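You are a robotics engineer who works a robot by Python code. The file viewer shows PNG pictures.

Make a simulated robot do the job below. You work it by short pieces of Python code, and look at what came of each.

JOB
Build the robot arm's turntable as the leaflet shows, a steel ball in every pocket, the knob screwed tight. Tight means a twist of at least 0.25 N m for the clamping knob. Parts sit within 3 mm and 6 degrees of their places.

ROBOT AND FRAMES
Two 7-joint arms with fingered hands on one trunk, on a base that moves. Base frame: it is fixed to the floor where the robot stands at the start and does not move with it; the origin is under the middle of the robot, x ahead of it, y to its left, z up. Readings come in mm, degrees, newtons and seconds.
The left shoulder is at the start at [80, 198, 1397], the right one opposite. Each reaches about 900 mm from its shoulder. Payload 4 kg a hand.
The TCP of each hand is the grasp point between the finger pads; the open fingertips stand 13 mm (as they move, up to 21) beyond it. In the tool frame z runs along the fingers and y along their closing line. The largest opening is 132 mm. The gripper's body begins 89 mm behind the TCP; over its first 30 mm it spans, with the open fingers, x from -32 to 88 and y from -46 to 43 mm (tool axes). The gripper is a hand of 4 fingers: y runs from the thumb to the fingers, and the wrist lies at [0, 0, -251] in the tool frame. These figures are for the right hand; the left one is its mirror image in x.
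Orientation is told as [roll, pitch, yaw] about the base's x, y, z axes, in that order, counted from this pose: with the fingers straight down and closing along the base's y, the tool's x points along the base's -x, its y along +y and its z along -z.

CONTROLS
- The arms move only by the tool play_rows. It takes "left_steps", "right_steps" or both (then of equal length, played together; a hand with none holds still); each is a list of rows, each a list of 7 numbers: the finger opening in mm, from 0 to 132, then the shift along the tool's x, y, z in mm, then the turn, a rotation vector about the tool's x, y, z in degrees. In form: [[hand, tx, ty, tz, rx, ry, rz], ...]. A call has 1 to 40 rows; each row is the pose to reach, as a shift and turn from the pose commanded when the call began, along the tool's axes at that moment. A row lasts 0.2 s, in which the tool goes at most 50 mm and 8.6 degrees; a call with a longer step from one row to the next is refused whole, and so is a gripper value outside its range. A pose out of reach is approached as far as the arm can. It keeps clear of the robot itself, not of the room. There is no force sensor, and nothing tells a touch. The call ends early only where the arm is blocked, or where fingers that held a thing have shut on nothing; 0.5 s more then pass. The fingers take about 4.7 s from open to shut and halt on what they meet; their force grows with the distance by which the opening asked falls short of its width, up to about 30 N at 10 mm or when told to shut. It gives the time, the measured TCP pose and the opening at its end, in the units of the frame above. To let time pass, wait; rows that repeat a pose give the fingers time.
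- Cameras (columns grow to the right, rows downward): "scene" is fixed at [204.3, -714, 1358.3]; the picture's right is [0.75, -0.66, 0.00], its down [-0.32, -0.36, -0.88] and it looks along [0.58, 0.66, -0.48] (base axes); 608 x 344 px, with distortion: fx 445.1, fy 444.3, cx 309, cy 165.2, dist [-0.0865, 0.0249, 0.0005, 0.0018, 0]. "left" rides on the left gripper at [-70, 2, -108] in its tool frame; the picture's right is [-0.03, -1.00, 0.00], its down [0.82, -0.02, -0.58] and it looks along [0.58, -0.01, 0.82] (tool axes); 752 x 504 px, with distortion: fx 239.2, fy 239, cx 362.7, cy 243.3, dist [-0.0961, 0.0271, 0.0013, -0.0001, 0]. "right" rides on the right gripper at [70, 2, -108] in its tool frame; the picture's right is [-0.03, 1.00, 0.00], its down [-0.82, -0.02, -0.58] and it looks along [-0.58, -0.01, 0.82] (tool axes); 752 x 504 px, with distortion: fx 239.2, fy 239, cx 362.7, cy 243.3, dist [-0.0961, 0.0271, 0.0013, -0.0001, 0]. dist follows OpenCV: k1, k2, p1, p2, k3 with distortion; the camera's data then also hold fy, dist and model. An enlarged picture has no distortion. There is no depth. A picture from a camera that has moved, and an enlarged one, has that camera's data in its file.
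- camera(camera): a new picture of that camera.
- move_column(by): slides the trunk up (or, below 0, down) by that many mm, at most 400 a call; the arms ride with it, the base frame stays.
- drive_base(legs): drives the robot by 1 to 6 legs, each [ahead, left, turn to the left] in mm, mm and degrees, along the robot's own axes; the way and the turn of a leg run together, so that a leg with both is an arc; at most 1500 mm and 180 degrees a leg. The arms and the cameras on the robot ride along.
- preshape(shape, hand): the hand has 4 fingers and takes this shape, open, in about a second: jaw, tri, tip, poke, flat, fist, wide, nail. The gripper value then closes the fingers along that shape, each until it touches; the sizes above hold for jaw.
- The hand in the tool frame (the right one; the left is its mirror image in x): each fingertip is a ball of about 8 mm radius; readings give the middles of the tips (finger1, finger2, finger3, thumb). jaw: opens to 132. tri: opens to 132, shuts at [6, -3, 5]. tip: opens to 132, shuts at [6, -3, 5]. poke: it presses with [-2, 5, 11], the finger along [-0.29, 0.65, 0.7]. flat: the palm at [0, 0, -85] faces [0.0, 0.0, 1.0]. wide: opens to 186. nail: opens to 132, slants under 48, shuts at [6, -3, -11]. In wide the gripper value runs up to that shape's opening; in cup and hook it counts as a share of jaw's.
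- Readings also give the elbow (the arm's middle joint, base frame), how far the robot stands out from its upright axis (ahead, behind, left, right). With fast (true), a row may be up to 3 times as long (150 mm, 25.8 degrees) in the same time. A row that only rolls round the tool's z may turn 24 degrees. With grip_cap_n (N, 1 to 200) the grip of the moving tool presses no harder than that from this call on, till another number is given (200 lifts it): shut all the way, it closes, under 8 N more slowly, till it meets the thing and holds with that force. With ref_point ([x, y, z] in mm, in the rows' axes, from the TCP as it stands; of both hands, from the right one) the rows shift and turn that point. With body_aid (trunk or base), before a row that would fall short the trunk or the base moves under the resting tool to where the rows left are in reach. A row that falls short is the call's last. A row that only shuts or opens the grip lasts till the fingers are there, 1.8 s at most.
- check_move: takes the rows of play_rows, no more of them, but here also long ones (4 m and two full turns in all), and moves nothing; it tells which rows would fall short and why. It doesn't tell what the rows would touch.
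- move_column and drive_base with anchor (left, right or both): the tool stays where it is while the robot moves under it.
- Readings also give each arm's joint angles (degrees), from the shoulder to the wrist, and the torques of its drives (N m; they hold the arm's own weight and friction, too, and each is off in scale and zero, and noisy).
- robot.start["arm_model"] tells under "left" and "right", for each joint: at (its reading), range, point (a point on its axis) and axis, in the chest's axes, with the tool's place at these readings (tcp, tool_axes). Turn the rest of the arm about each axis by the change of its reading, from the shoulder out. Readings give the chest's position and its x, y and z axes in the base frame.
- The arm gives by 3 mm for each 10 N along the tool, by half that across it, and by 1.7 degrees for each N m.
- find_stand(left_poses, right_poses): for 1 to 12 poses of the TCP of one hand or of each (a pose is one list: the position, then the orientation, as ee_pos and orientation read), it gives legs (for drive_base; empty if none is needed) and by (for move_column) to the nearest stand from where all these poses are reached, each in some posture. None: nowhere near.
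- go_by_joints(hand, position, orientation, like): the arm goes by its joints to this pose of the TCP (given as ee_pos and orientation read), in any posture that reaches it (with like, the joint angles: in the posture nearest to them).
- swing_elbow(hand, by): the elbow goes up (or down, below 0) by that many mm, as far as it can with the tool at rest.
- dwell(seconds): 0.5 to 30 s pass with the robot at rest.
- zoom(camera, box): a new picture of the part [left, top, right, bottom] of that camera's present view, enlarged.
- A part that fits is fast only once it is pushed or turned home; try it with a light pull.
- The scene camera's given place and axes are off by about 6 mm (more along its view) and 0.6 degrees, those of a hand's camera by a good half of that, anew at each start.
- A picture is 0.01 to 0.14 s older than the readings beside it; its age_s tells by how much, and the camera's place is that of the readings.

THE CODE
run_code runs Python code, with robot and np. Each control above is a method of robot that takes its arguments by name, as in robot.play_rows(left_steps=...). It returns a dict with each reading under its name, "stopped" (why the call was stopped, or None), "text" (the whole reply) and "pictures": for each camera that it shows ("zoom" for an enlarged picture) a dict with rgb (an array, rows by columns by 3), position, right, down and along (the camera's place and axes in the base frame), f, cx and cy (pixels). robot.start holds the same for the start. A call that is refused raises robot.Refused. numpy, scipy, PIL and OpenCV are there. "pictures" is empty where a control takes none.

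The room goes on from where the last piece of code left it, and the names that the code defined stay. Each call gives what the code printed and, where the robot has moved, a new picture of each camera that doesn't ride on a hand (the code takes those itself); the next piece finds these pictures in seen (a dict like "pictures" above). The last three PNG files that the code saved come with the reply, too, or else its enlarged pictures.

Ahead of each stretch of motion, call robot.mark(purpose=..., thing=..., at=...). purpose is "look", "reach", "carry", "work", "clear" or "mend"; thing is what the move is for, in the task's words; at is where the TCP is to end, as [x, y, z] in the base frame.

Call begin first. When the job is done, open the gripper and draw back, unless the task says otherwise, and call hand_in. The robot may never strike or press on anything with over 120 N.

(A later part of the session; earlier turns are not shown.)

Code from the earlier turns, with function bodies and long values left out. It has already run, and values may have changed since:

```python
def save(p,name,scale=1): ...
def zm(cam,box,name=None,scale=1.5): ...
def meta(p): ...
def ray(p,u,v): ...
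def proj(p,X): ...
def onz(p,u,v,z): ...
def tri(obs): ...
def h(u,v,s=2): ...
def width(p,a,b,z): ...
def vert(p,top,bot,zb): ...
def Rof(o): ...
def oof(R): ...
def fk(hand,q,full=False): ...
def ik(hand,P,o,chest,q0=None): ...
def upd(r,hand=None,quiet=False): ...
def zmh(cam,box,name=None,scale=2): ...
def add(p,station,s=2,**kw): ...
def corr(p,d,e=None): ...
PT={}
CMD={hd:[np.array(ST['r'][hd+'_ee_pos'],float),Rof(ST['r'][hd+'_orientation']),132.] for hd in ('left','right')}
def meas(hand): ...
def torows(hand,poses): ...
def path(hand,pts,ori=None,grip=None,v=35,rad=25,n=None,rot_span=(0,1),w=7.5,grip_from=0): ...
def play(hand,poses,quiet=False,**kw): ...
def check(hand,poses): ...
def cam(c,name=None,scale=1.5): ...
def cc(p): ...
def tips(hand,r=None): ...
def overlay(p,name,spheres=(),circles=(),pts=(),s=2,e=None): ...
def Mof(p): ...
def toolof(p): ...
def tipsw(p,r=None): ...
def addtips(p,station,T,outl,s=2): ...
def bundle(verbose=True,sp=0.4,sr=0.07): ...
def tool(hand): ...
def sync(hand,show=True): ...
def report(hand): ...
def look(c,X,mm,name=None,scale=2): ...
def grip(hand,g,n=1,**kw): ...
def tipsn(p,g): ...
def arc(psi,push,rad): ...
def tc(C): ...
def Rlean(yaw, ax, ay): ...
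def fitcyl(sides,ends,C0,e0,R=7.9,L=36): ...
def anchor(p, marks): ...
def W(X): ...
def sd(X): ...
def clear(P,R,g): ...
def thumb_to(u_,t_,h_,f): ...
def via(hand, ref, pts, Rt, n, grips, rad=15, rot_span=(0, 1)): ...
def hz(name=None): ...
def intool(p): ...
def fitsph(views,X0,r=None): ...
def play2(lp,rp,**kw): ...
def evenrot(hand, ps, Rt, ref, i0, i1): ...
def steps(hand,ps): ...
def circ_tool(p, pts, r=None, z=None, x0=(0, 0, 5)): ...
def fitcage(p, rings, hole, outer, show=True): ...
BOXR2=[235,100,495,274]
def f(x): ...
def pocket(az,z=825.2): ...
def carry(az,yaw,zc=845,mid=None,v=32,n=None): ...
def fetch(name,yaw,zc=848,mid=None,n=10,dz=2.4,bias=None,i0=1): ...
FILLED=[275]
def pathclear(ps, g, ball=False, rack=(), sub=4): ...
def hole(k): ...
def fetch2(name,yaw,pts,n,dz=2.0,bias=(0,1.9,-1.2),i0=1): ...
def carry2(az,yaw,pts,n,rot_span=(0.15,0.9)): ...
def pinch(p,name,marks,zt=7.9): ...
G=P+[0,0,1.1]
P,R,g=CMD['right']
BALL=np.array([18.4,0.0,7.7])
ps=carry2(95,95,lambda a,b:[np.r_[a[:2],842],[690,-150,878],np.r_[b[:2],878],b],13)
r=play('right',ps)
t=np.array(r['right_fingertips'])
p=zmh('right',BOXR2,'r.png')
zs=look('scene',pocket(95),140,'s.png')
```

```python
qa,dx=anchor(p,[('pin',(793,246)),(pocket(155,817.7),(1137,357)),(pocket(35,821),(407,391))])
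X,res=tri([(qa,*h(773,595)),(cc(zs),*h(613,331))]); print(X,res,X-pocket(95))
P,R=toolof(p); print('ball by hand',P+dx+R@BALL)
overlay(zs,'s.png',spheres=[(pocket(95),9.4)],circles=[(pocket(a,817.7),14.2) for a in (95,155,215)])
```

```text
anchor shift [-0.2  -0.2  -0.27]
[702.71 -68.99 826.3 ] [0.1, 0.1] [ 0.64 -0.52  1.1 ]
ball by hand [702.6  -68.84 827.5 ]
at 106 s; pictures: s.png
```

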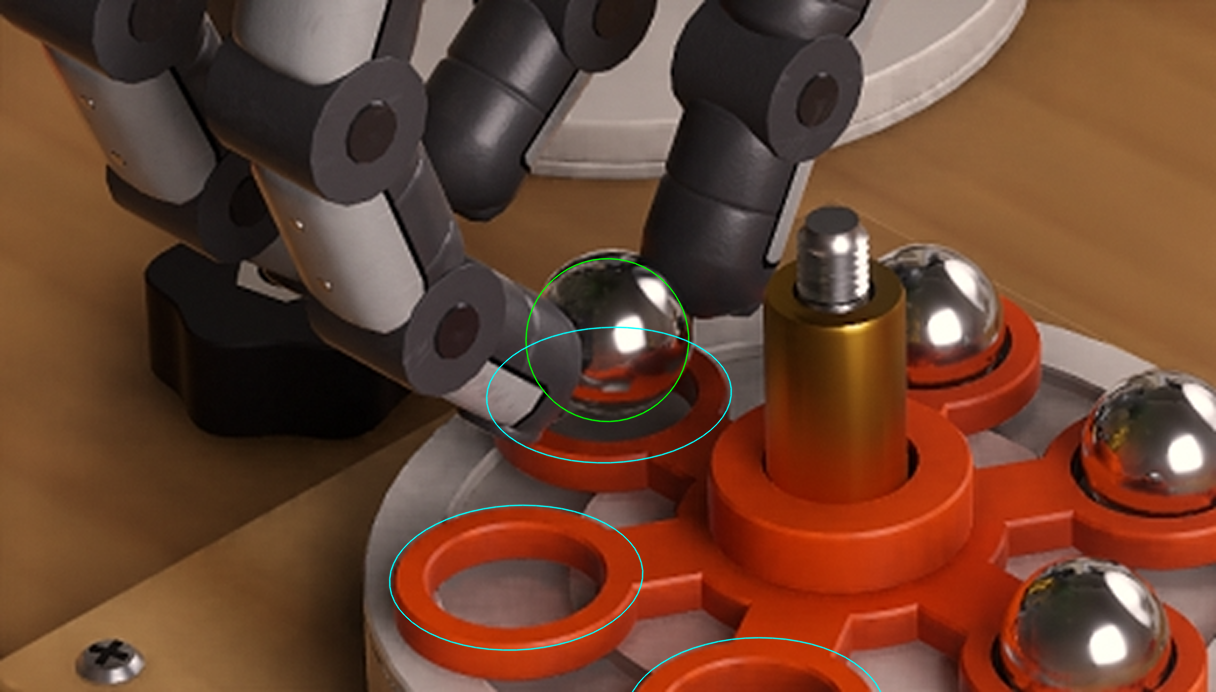

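```python
P,R,g=CMD['right']; G=P+[-0.6,0.5,-1.2]
robot.mark(purpose='carry',thing='steel ball',at=list(G))
r=play('right',[(G,R,g),(G,R,26)],quiet=True); print(r['right_grip_width'])
FILLED.append(95); BP=np.array([0.7,-0.2,0.8])
zs=look('scene',pocket(95),140,'s0.png')
ps=fetch2('bnm',150,lambda a,b:[np.r_[a[:2],876],[688,-160,876],np.r_[b[:2],845],b],13,dz=4.0,bias=(0.7,0.9,-0.6))
pathclear(ps,26,rack=['bnr'])
```

```text
25.4
[(703, -68, 834), (703, -68, 847), (702, -70, 867), (699, -93, 876), (694, -122, 876), (689, -154, 875), (685, -186, 869), (681, -217, 860), (678, -246, 852), (675, -269, 841), (674, -273, 822), (674, -273, 808), (674, -273, 803)] (np.float64(34.23985073425707), np.float64(5.500000000000011))
{'pin': 10.7, 'sleeve': 19.2, 'hub': 19.8, 'base': 8.7, 'set': 4.8, 'rack': 8.9}
at 107 s; pictures: scene, s0.png
```

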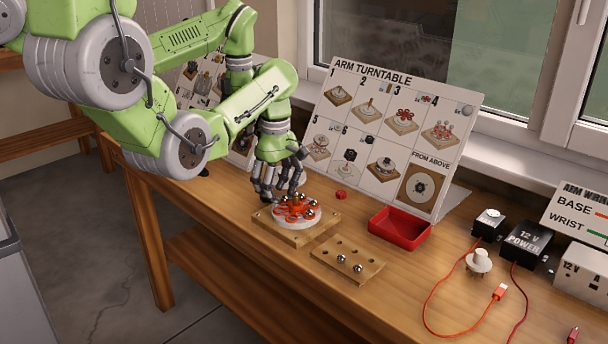

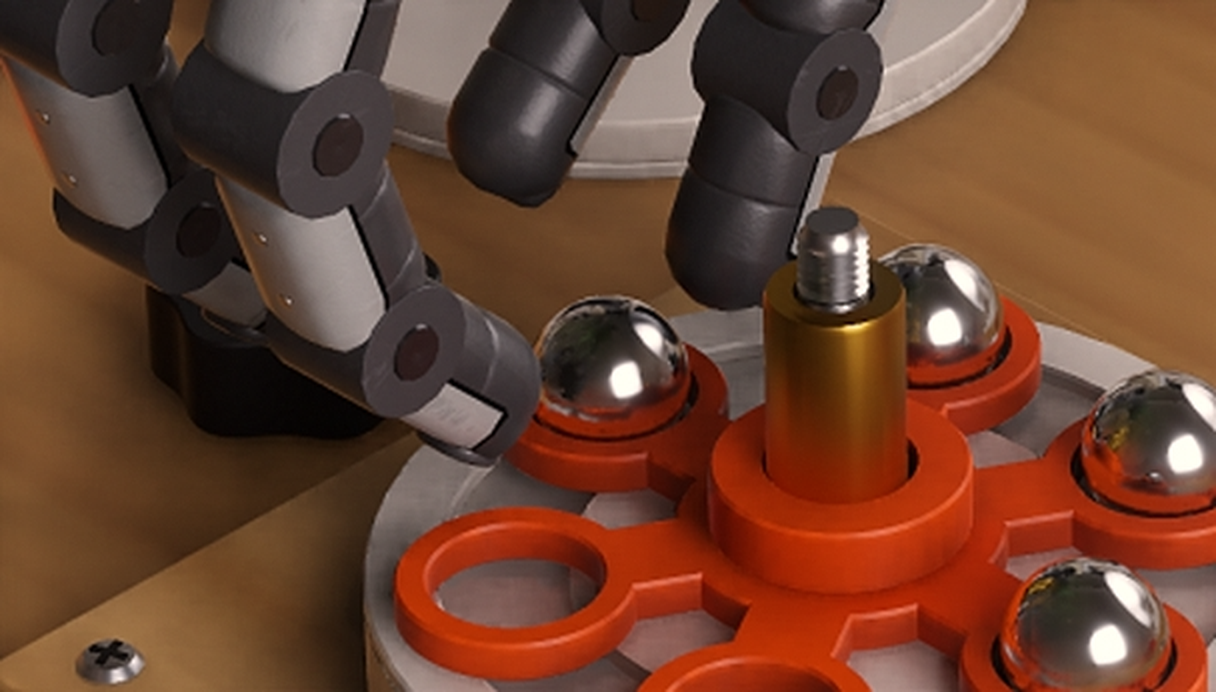

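```python
r=play('right',ps)
p=zmh('right',BOXR2,'r.png')
q=cc(p)
for k in ['bnm','bnr','rk_nr','rk_fr','rk_nl']: print(k,(proj(q,PT[k])+.5)*2-.5)
for k in ['bfl','bfm','bfr','bnl']: print('hole',k,(proj(q,hole(k))+.5)*2-.5)
```

```text
stopped None clock 110.0
right [659.2, -265.4, 806.9] [-0.2, 0.0, 150.2] grip 25.6 tip 
 tips [[18.1, 20.9, 5.2], [-18.4, 21.2, 5.0], [-17.9, -21.5, 5.0], [19.3, -20.9, 4.8]] 
 q [12.3, -24.4, 39.0, 75.8, 144.7, 110.0, -108.0] 
 tau [0.89, 5.89, 8.81, 6.51, 0.02, -0.11, -0.01]
 cmd [ 658.91 -264.21  808.33] [  0.   0. 150.] err [ 0.29 -1.19 -1.43]
bnm [774.37 589.35]
bnr [1169.56  323.26]
rk_nr [1476.04  344.92]
rk_fr [1002.07 -834.39]
rk_nl [458.69 969.47]
hole bfl [161.83 458.69]
hole bfm [476.43 175.86]
hole bfr [ 884.43 -191.23]
hole bnl [472.24 765.02]
at 110 s; pictures: scene, r.png
```

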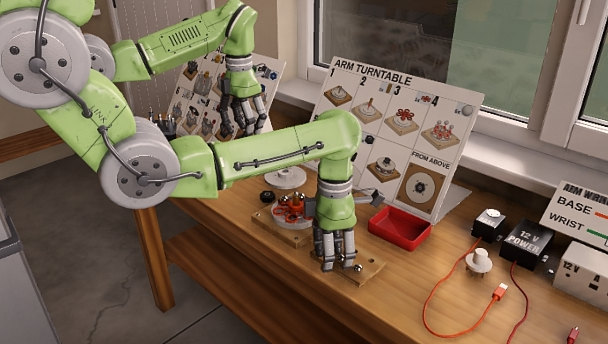

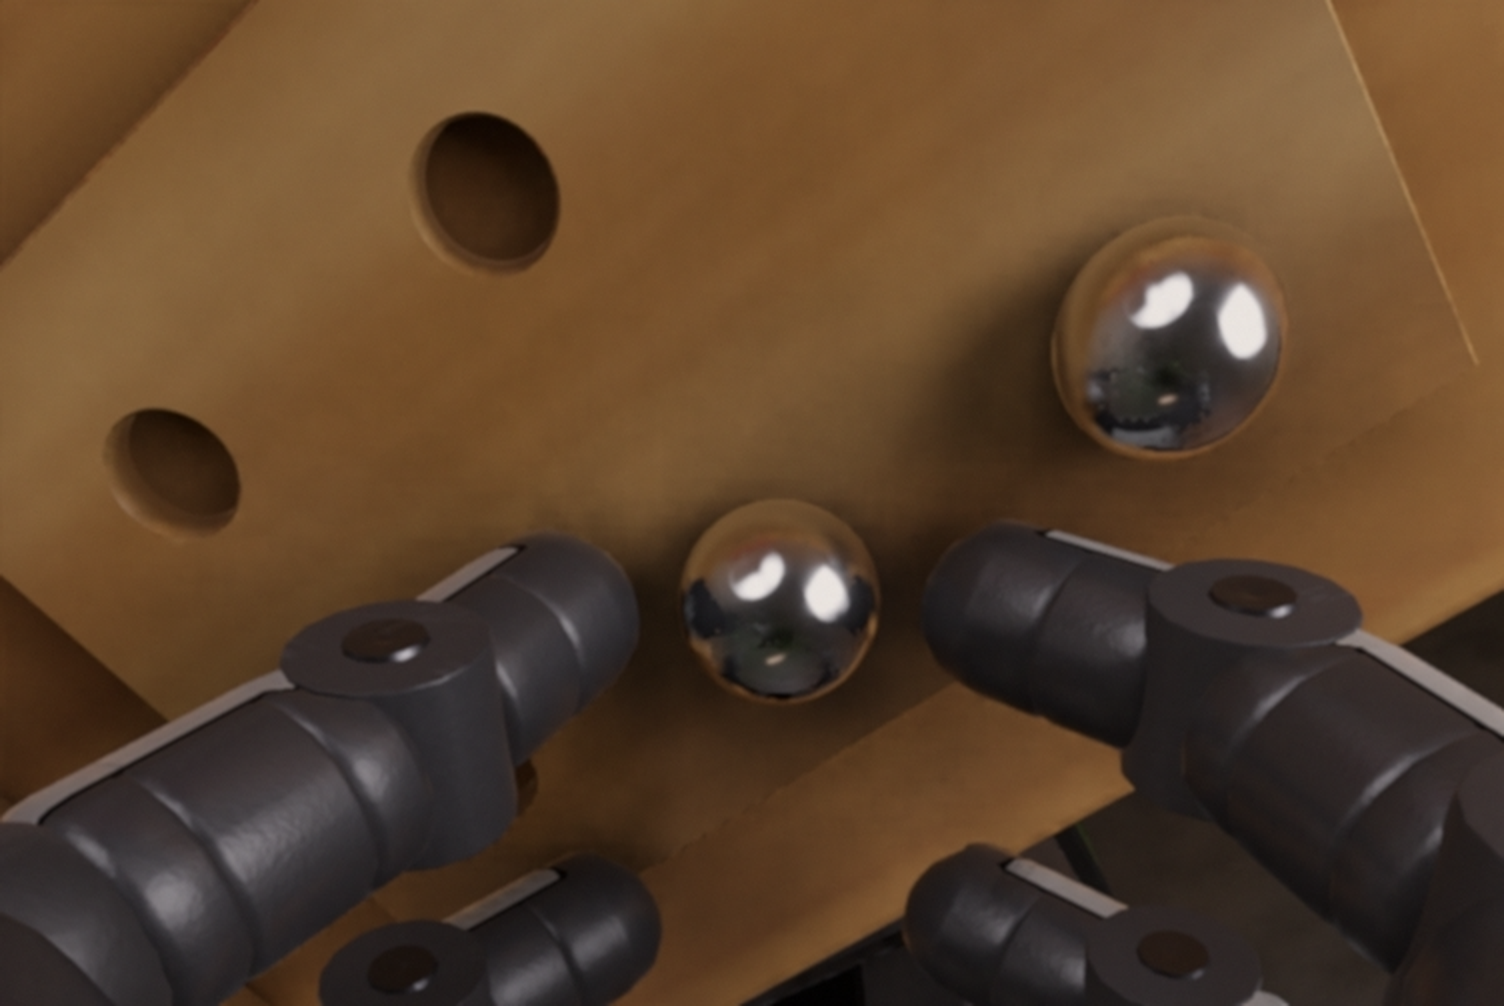

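```python
def pinch(p,name,marks,zt=7.05):
    qa,dx=anchor(p,marks); P,R=toolof(p); b=R.T@(PT[name]-P-dx); c=b-np.array([18.15,0.2,zt]); print('ball in tool',b,'corr',c)
    assert np.abs(c).max()<3.5
    P,R,g=CMD['right']; big=np.abs(c).max()>0.35; G=P+R@c
    r=play('right',([(G,R,g)] if big else [])+[(G if big else P,R,13)],grip_cap_n=2.0); t=np.array(r['right_fingertips']); gap=t[0,1]-t[3,1]-16; print('grip',r['right_grip_width'],gap,'bias',G+R@np.array([18.15,0.2,zt])-PT[name])
    return 14.5<gap<18.6
ok=pinch(p,'bnm',[('bnm',(781,601)),('bnr',(1169,339)),('rk_nr',(1477,364)),(hole('bfl'),(172,475)),(hole('bfm'),(484,194))])
hz('r.png');
```

```text
anchor shift [ 1.48 -0.33  0.13]
ball in tool [18.18  0.43  8.18] corr [0.03 0.23 1.13]
stopped None clock 111.3
right [659.4, -265.7, 806.4] [-0.2, 0.1, 150.1] grip 14.9 tip 
 tips [[18.0, 15.6, 5.3], [-18.0, 13.3, 4.6], [-17.9, -12.0, 3.8], [19.1, -15.3, 4.5]] 
 q [12.4, -24.4, 38.9, 75.8, 144.8, 109.7, -107.9] 
 tau [0.7, 5.59, 8.3, 5.88, -0.29, 0.03, -0.03]
 cmd [ 658.82 -264.42  807.2 ] [  0.   0. 150.] err [ 0.58 -1.28 -0.8 ]
grip 14.9 14.899999999999999 bias [0.64 0.44 0.22]
at 111 s; pictures: scene, r.png
```

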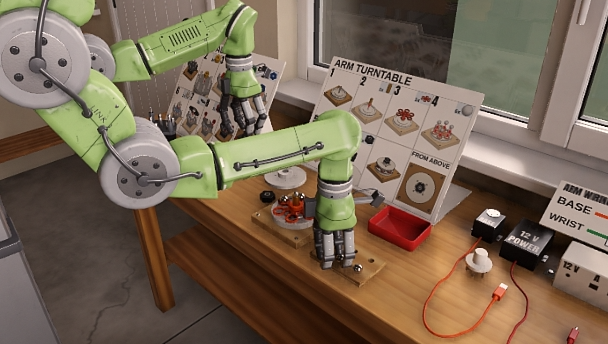

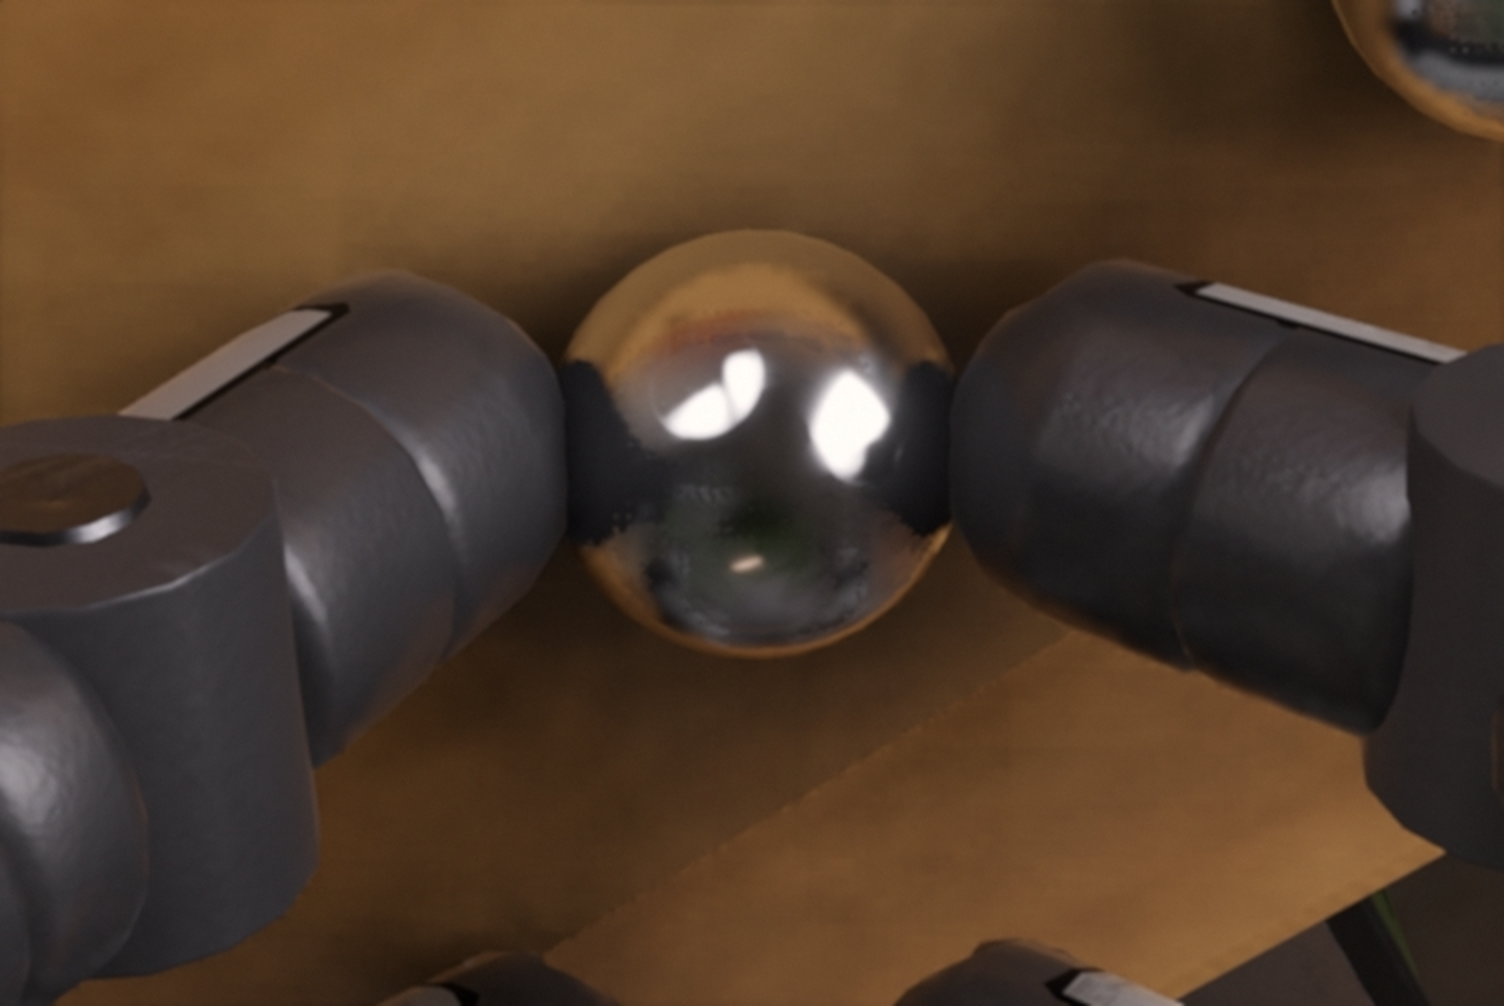

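```python
P,R,g=CMD['right']
robot.mark(purpose='carry',thing='steel ball',at=list(P+[0,0,4.0]))
r=play('right',[(P+[0,0,d],R,13) for d in (0.4,1.0,2.2,4.0)],quiet=True)
t=np.array(r['right_fingertips']); print('gap',t[0,1]-t[3,1]-16,t)
hz('r.png');
```

```text
gap 16.299999999999997 [[ 17.6  17.    5.4]
 [-18.   13.3   4.6]
 [-17.9 -12.    3.8]
 [ 19.1 -15.3   4.5]]
at 112 s; pictures: scene, r.png
```

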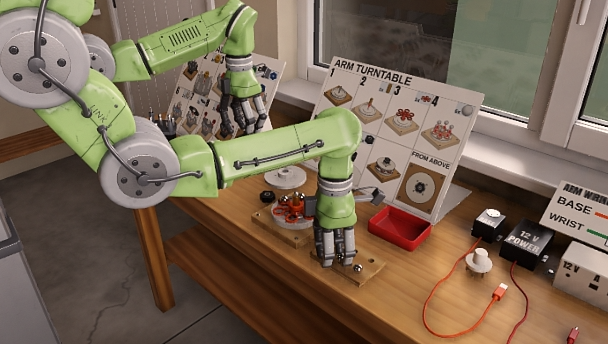

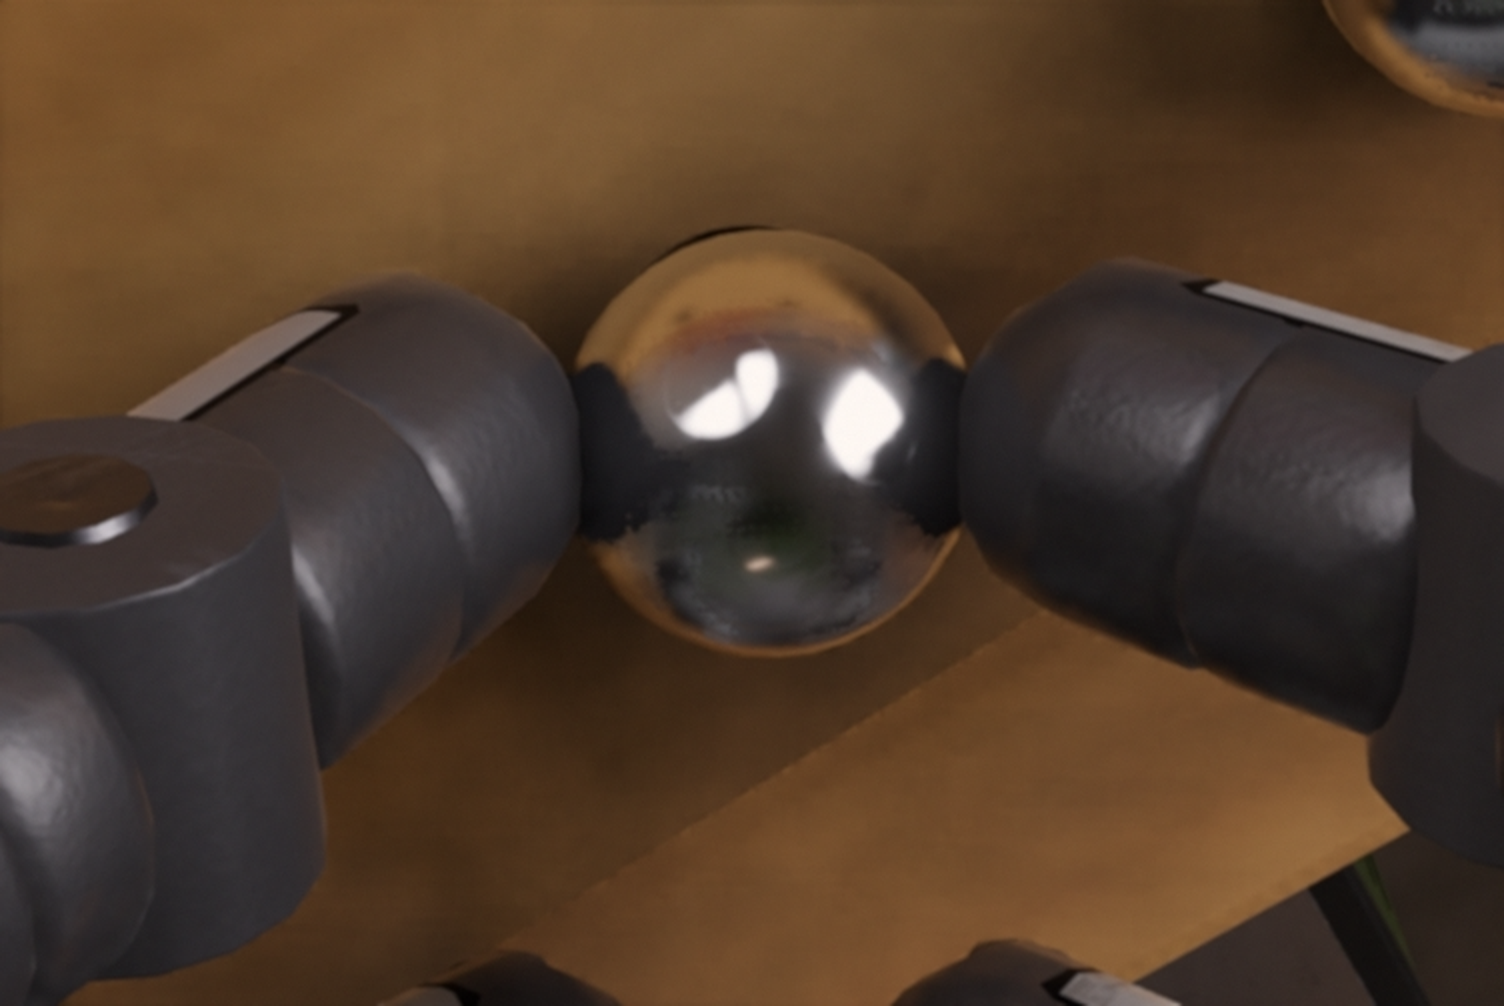

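```python
BALL=np.array([17.7,0.9,7.3]); BP=np.array([0.7,-0.2,0.9])
ps=carry2(155,155,lambda a,b:[np.r_[a[:2],838],[664,-170,862],np.r_[b[:2],866],b],13)
c=pathclear(ps,16,ball=True,rack=['bnr'])
assert c>2.5
r=play('right',ps)
t=np.array(r['right_fingertips']); print('gap',t[0,1]-t[3,1]-16)
p=zmh('right',BOXR2,'r.png'); zl=look('left',pocket(155),140,'l.png')
```

```text
[(674, -274, 808), (674, -274, 820), (673, -268, 836), (671, -248, 844), (669, -223, 850), (666, -196, 856), (665, -168, 862), (667, -140, 864), (669, -114, 865), (671, -93, 859), (672, -91, 842), (672, -91, 830), (672, -91, 826)] (np.float64(28.411580363903695), np.float64(0.7677135487786357))
{'pin': 18.2, 'sleeve': 19.0, 'hub': 12.3, 'base': 3.4, 'set': 7.6, 'rack': 12.3}
stopped None clock 115.5
right [655.5, -81.2, 833.0] [-0.3, 0.0, 155.3] grip 14.8 tip 
 tips [[17.6, 17.0, 5.4], [-18.0, 13.3, 4.6], [-17.9, -12.0, 3.8], [19.1, -15.3, 4.5]] 
 q [-20.9, -22.9, 39.2, 78.9, 141.0, 116.8, -83.5] 
 tau [0.94, 6.64, 9.03, 6.5, -0.05, -0.08, -0.02]
 cmd [656.11 -82.36 833.4 ] [  0.   0. 155.] err [-0.61  1.16 -0.4 ]
gap 16.299999999999997
at 115 s; pictures: scene, r.png, l.png
```

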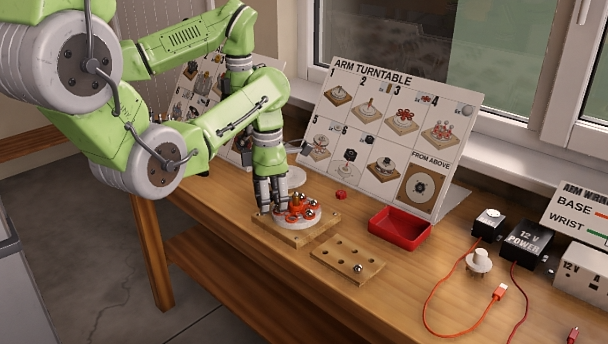

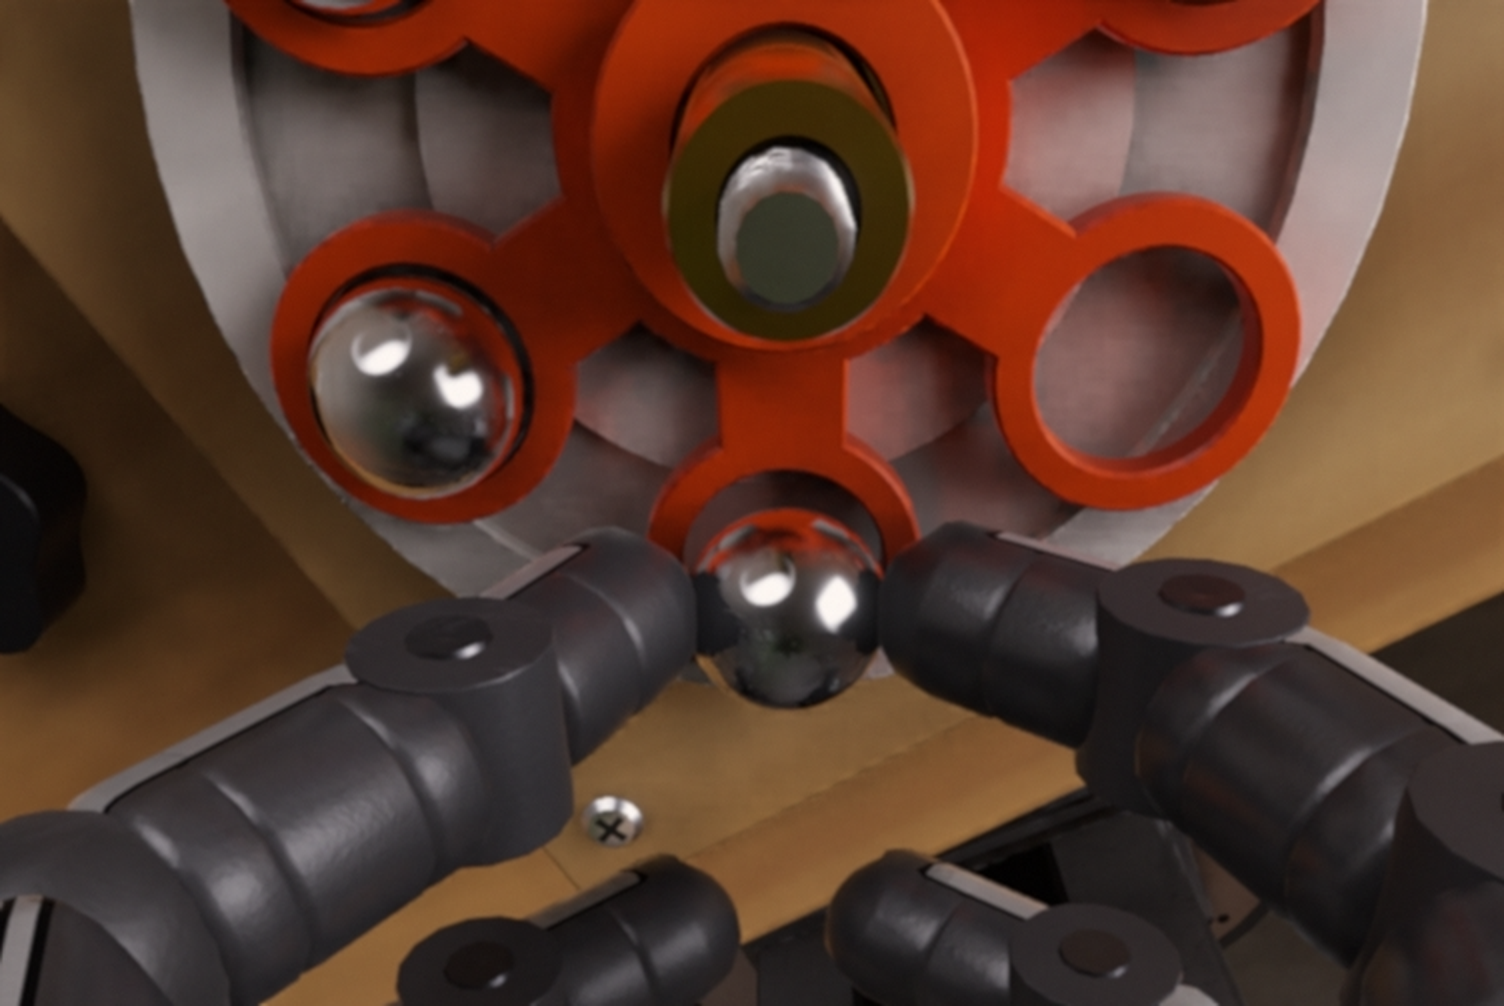

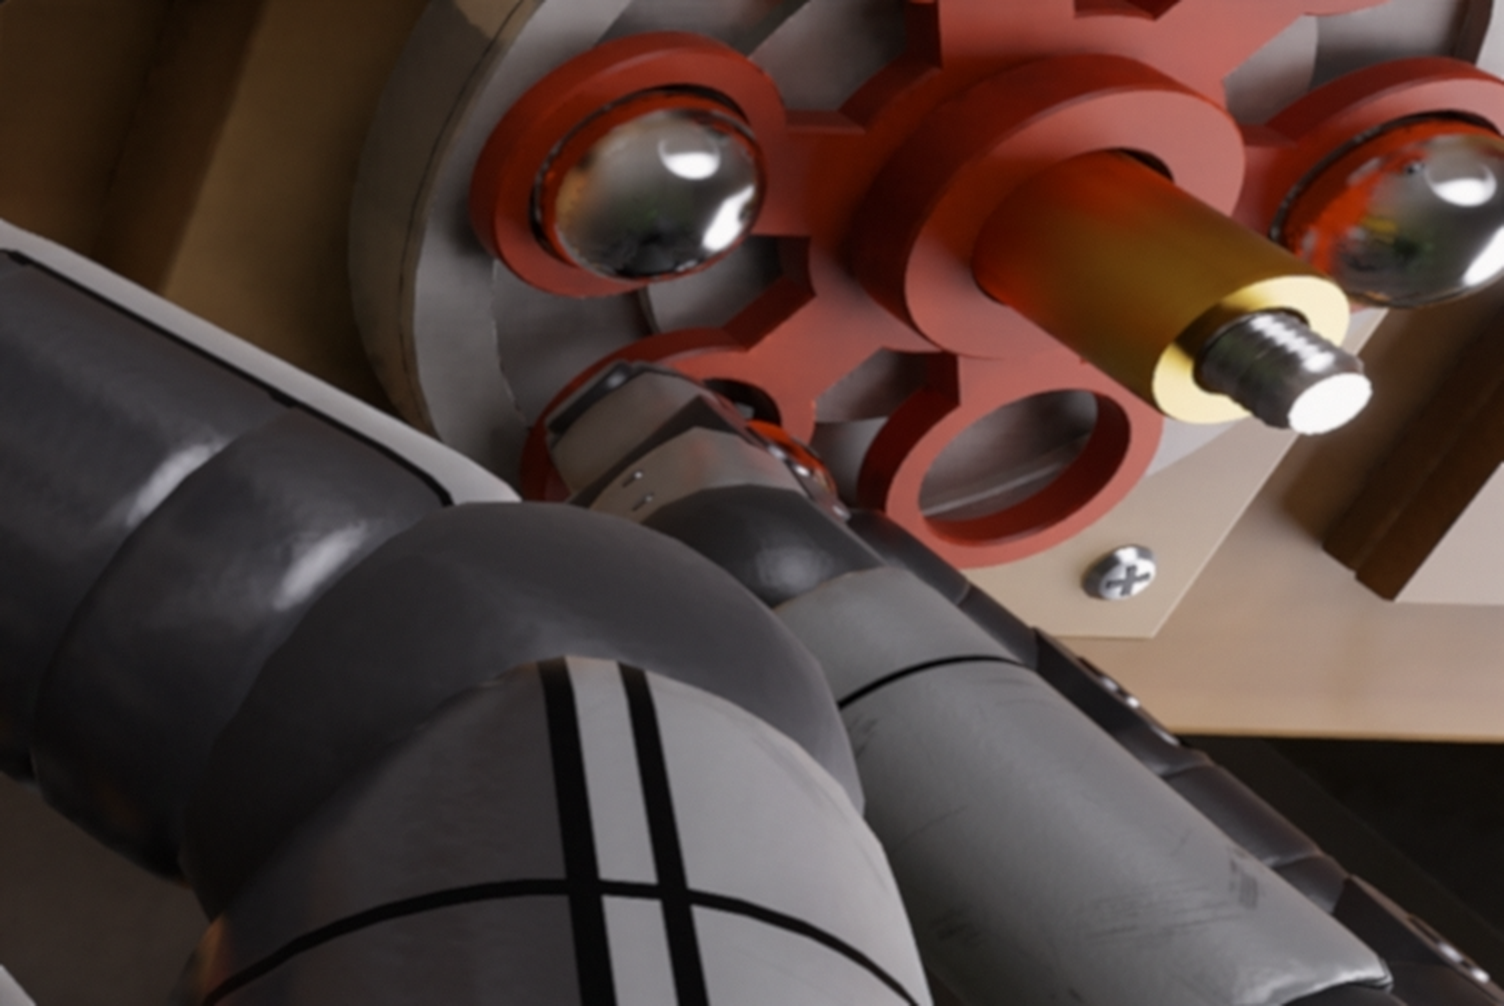

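```python
qa,dx=anchor(p,[('pin',(786,248)),(pocket(215,817.7),(1149,361)),(pocket(95,821),(417,392)),('s_nl',(612,824))])
P,R=toolof(p); e=P+dx+R@BALL-pocket(155); print('offset',e, (proj(qa,P+dx+R@BALL)+.5)*2-.5)
assert np.abs(e).max()<2
P,R,g=CMD['right']; G=P-e
robot.mark(purpose='carry',thing='steel ball',at=list(G))
r=play('right',[(G,R,g),(G,R,26)],quiet=True); print(r['right_grip_width'])
FILLED.append(155); BP=BP-e; print(BP)
zmh('right',BOXR2,'r.png')
ps=fetch2('bnr',190,lambda a,b:[np.r_[a[:2],864],[662,-170,862],np.r_[b[:2],845],b],13,dz=3.3,bias=(0.6,0.5,0.1))
pathclear(ps,26)
print(check('right',ps))
```

```text
anchor shift [ 1.66 -0.05  0.53]
offset [-0.03  0.42  2.47] [784.73 611.52]
Traceback (most recent call last):
  File "code88", line 3, in <module>
    assert np.abs(e).max()<2
           ^^^^^^^^^^^^^^^^^
AssertionError
at 115 s; pictures: none, as the robot has not moved
```

```python
e=np.array([-0.1,0.3,1.7])
P,R,g=CMD['right']; G=P-e
robot.mark(purpose='carry',thing='steel ball',at=list(G))
r=play('right',[(G,R,g),(G,R,26)],quiet=True); print(r['right_grip_width'])
FILLED.append(155); BP=BP-e; print(BP)
zmh('right',BOXR2,'r.png')
ps=fetch2('bnr',190,lambda a,b:[np.r_[a[:2],864],[662,-170,862],np.r_[b[:2],845],b],13,dz=3.3,bias=(0.6,0.5,0.1))
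pathclear(ps,26)
print(check('right',ps))
```

```text
24.8
[ 0.8 -0.5 -0.8]
[(673, -90, 832), (673, -90, 845), (671, -99, 862), (668, -125, 863), (664, -156, 862), (664, -188, 860), (668, -221, 856), (671, -254, 852), (675, -284, 849), (677, -308, 842), (678, -313, 822), (678, -313, 808), (678, -313, 803)] (np.float64(34.641398210578096), np.float64(3.5000000000000036))
{'pin': 19.5, 'sleeve': 19.1, 'hub': 18.8, 'base': 6.7, 'set': 4.0}
every row is in reach
right fingertips at the last pose, as now bent (base frame): [[682.0, -334.0, 803.0], [647.0, -339.0, 803.0], [640.0, -300.0, 803.0], [676.0, -292.0, 803.0]]
None
at 117 s; pictures: scene, r.png
```

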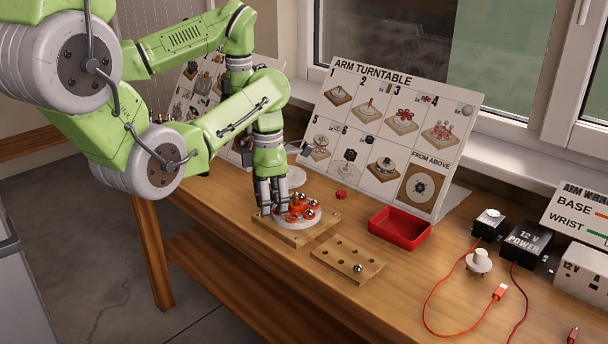

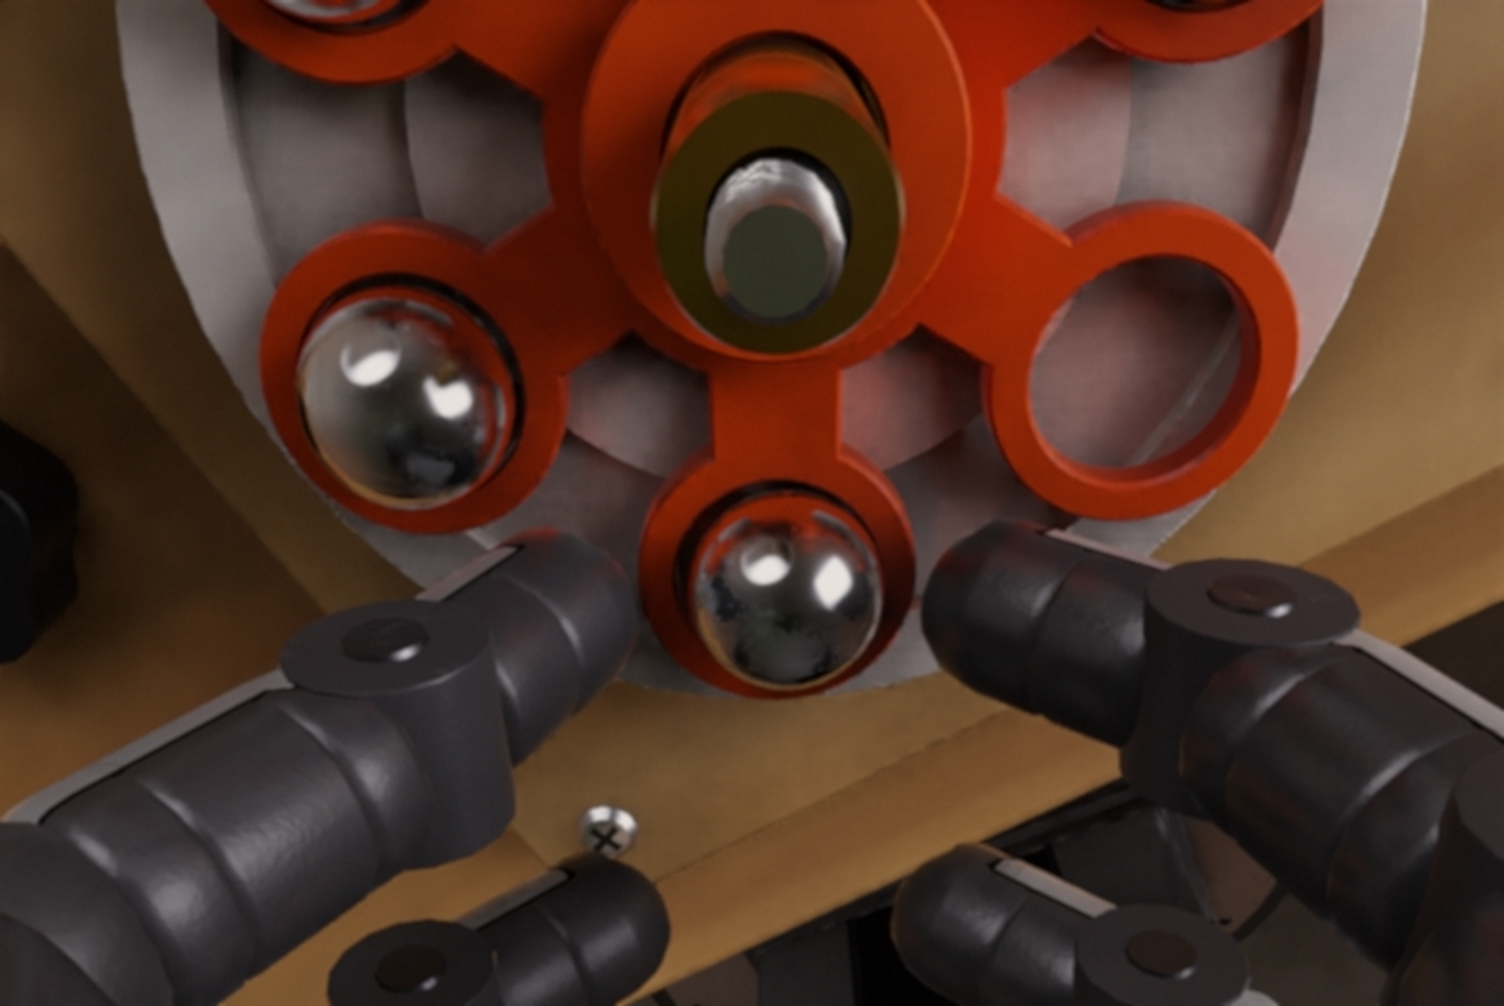

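```python
ps=fetch2('bnr',155,lambda a,b:[np.r_[a[:2],864],[662,-170,862],np.r_[b[:2],845],b],13,dz=3.3,bias=(0.6,0.6,0.1))
assert pathclear(ps,26)>3
r=play('right',ps)
p=zmh('right',BOXR2,'r.png')
q=cc(p)
for k in ['bnr','rk_nr','rk_fr','rk_nl']: print(k,(proj(q,PT[k])+.5)*2-.5)
for k in ['bfl','bfm','bfr','bnl']: print('hole',k,(proj(q,hole(k))+.5)*2-.5)
```

```text
[(673, -90, 832), (673, -90, 845), (671, -99, 862), (668, -125, 863), (664, -156, 862), (664, -188, 860), (668, -221, 856), (671, -254, 852), (675, -284, 849), (677, -308, 842), (678, -313, 822), (678, -313, 808), (678, -313, 803)] (np.float64(33.56858305183886), np.float64(4.3395984316013895e-17))
{'pin': 16.7, 'sleeve': 16.7, 'hub': 18.8, 'base': 6.7, 'set': 4.0}
stopped None clock 119.8
right [662.6, -306.7, 808.5] [-0.2, 0.0, 155.2] grip 25.3 tip 
 tips [[18.2, 21.1, 5.1], [-18.4, 20.4, 4.4], [-17.7, -20.5, 5.3], [18.9, -21.5, 5.4]] 
 q [19.4, -22.1, 39.7, 72.7, 144.8, 109.9, -120.2] 
 tau [0.01, 7.3, 8.75, 6.11, 0.04, -0.04, -0.02]
 cmd [ 661.54 -305.71  808.36] [  0.   0. 155.] err [ 1.06 -0.99  0.14]
bnr [768.21 603.57]
rk_nr [1052.62  630.14]
rk_fr [ 576.62 -286.48]
rk_nl [ 178.72 1072.99]
hole bfl [-116.04  623.95]
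hole bfm [165.56 420.83]
hole bfr [510.28 171.93]
hole bnl [183.41 900.52]
at 120 s; pictures: scene, r.png
```

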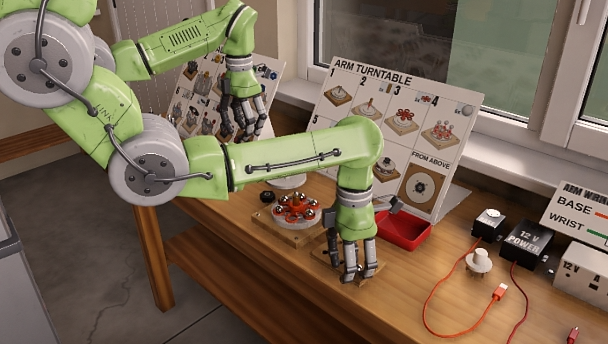

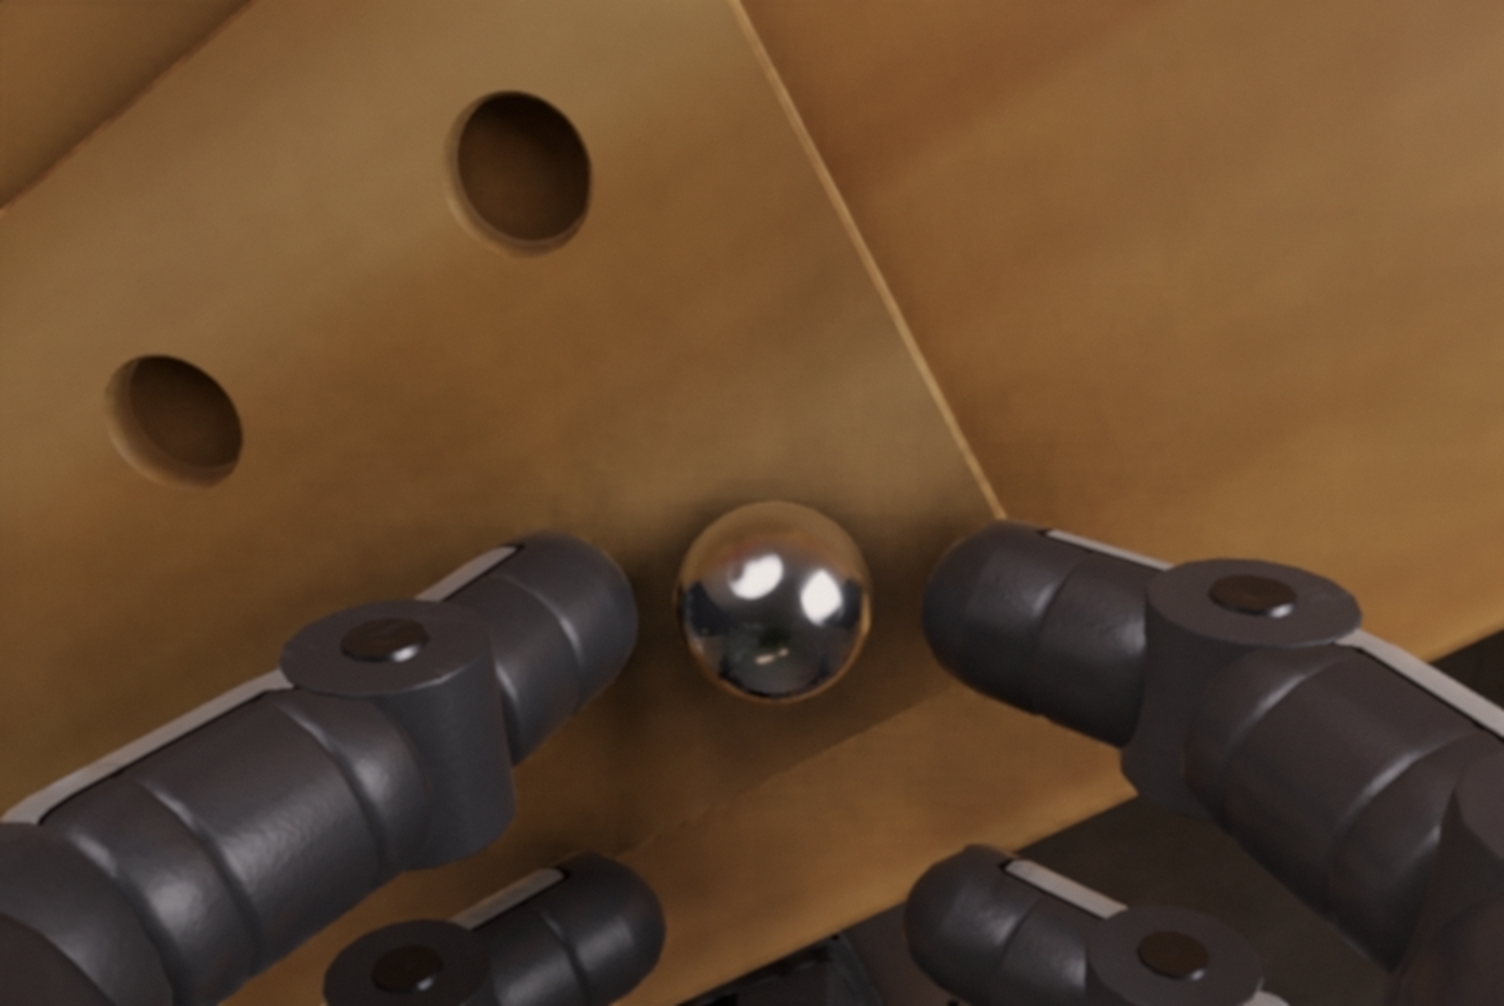

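```python
marks=[('bnr',(773,602)),(hole('bfm'),(174,421)),(hole('bfr'),(518,173))]
qa,dx=anchor(p,marks); P,R=toolof(p); b=R.T@(PT['bnr']-P-dx); c=b-np.array([18.5,0.2,7.0]); print('ball in tool',b,'corr',c)
assert np.abs(c).max()<2.5
P,R,g=CMD['right']; G=P+R@c
r=play('right',[(G,R,g),(G,R,13)],grip_cap_n=2.0); t=np.array(r['right_fingertips']); print('gap',t[0,1]-t[3,1]-16)
hz('r.png');
```

```text
anchor shift [0.37 0.38 0.57]
ball in tool [17.41 -0.11  9.9 ] corr [-1.09 -0.31  2.9 ]
Traceback (most recent call last):
  File "code91", line 3, in <module>
    assert np.abs(c).max()<2.5
           ^^^^^^^^^^^^^^^^^^^
AssertionError
at 120 s; pictures: none, as the robot has not moved
```

```python
zs=look('scene',PT['bnr'],110)
T=tipsn(p,26)+dx
overlay(zs,'s.png',spheres=[(t,8) for t in T]+[(PT['bnr'],9.4)])
print(T)
pw=zmh('right',[150,70,510,311],'w.png')
q=cc(pw); q['position']=q['position']+dx
for k in ['bnr','rk_nr','rk_fr','rk_nl','rk_fl']: print(k,(proj(q,PT[k])+.5)*2-.5)
for k in ['bfl','bfm','bfr','bnl']: print('hole',k,(proj(q,hole(k))+.5)*2-.5)
hz('r.png');
```

```text
[[ 668.92 -333.34  804.78]
 [ 636.24 -318.23  804.77]
 [ 653.87 -280.11  804.94]
 [ 686.54 -295.22  804.95]]
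bnr [918.58 567.44]
rk_nr [1117.53  586.1 ]
rk_fr [785.88 -55.1 ]
rk_nl [504.26 896.75]
rk_fl [ 75.18 541.3 ]
hole bfl [298.91 581.77]
hole bfm [496.69 439.47]
hole bfr [738.57 265.27]
hole bnl [507.99 775.7 ]
at 120 s; pictures: s.png, w.png, r.png
```

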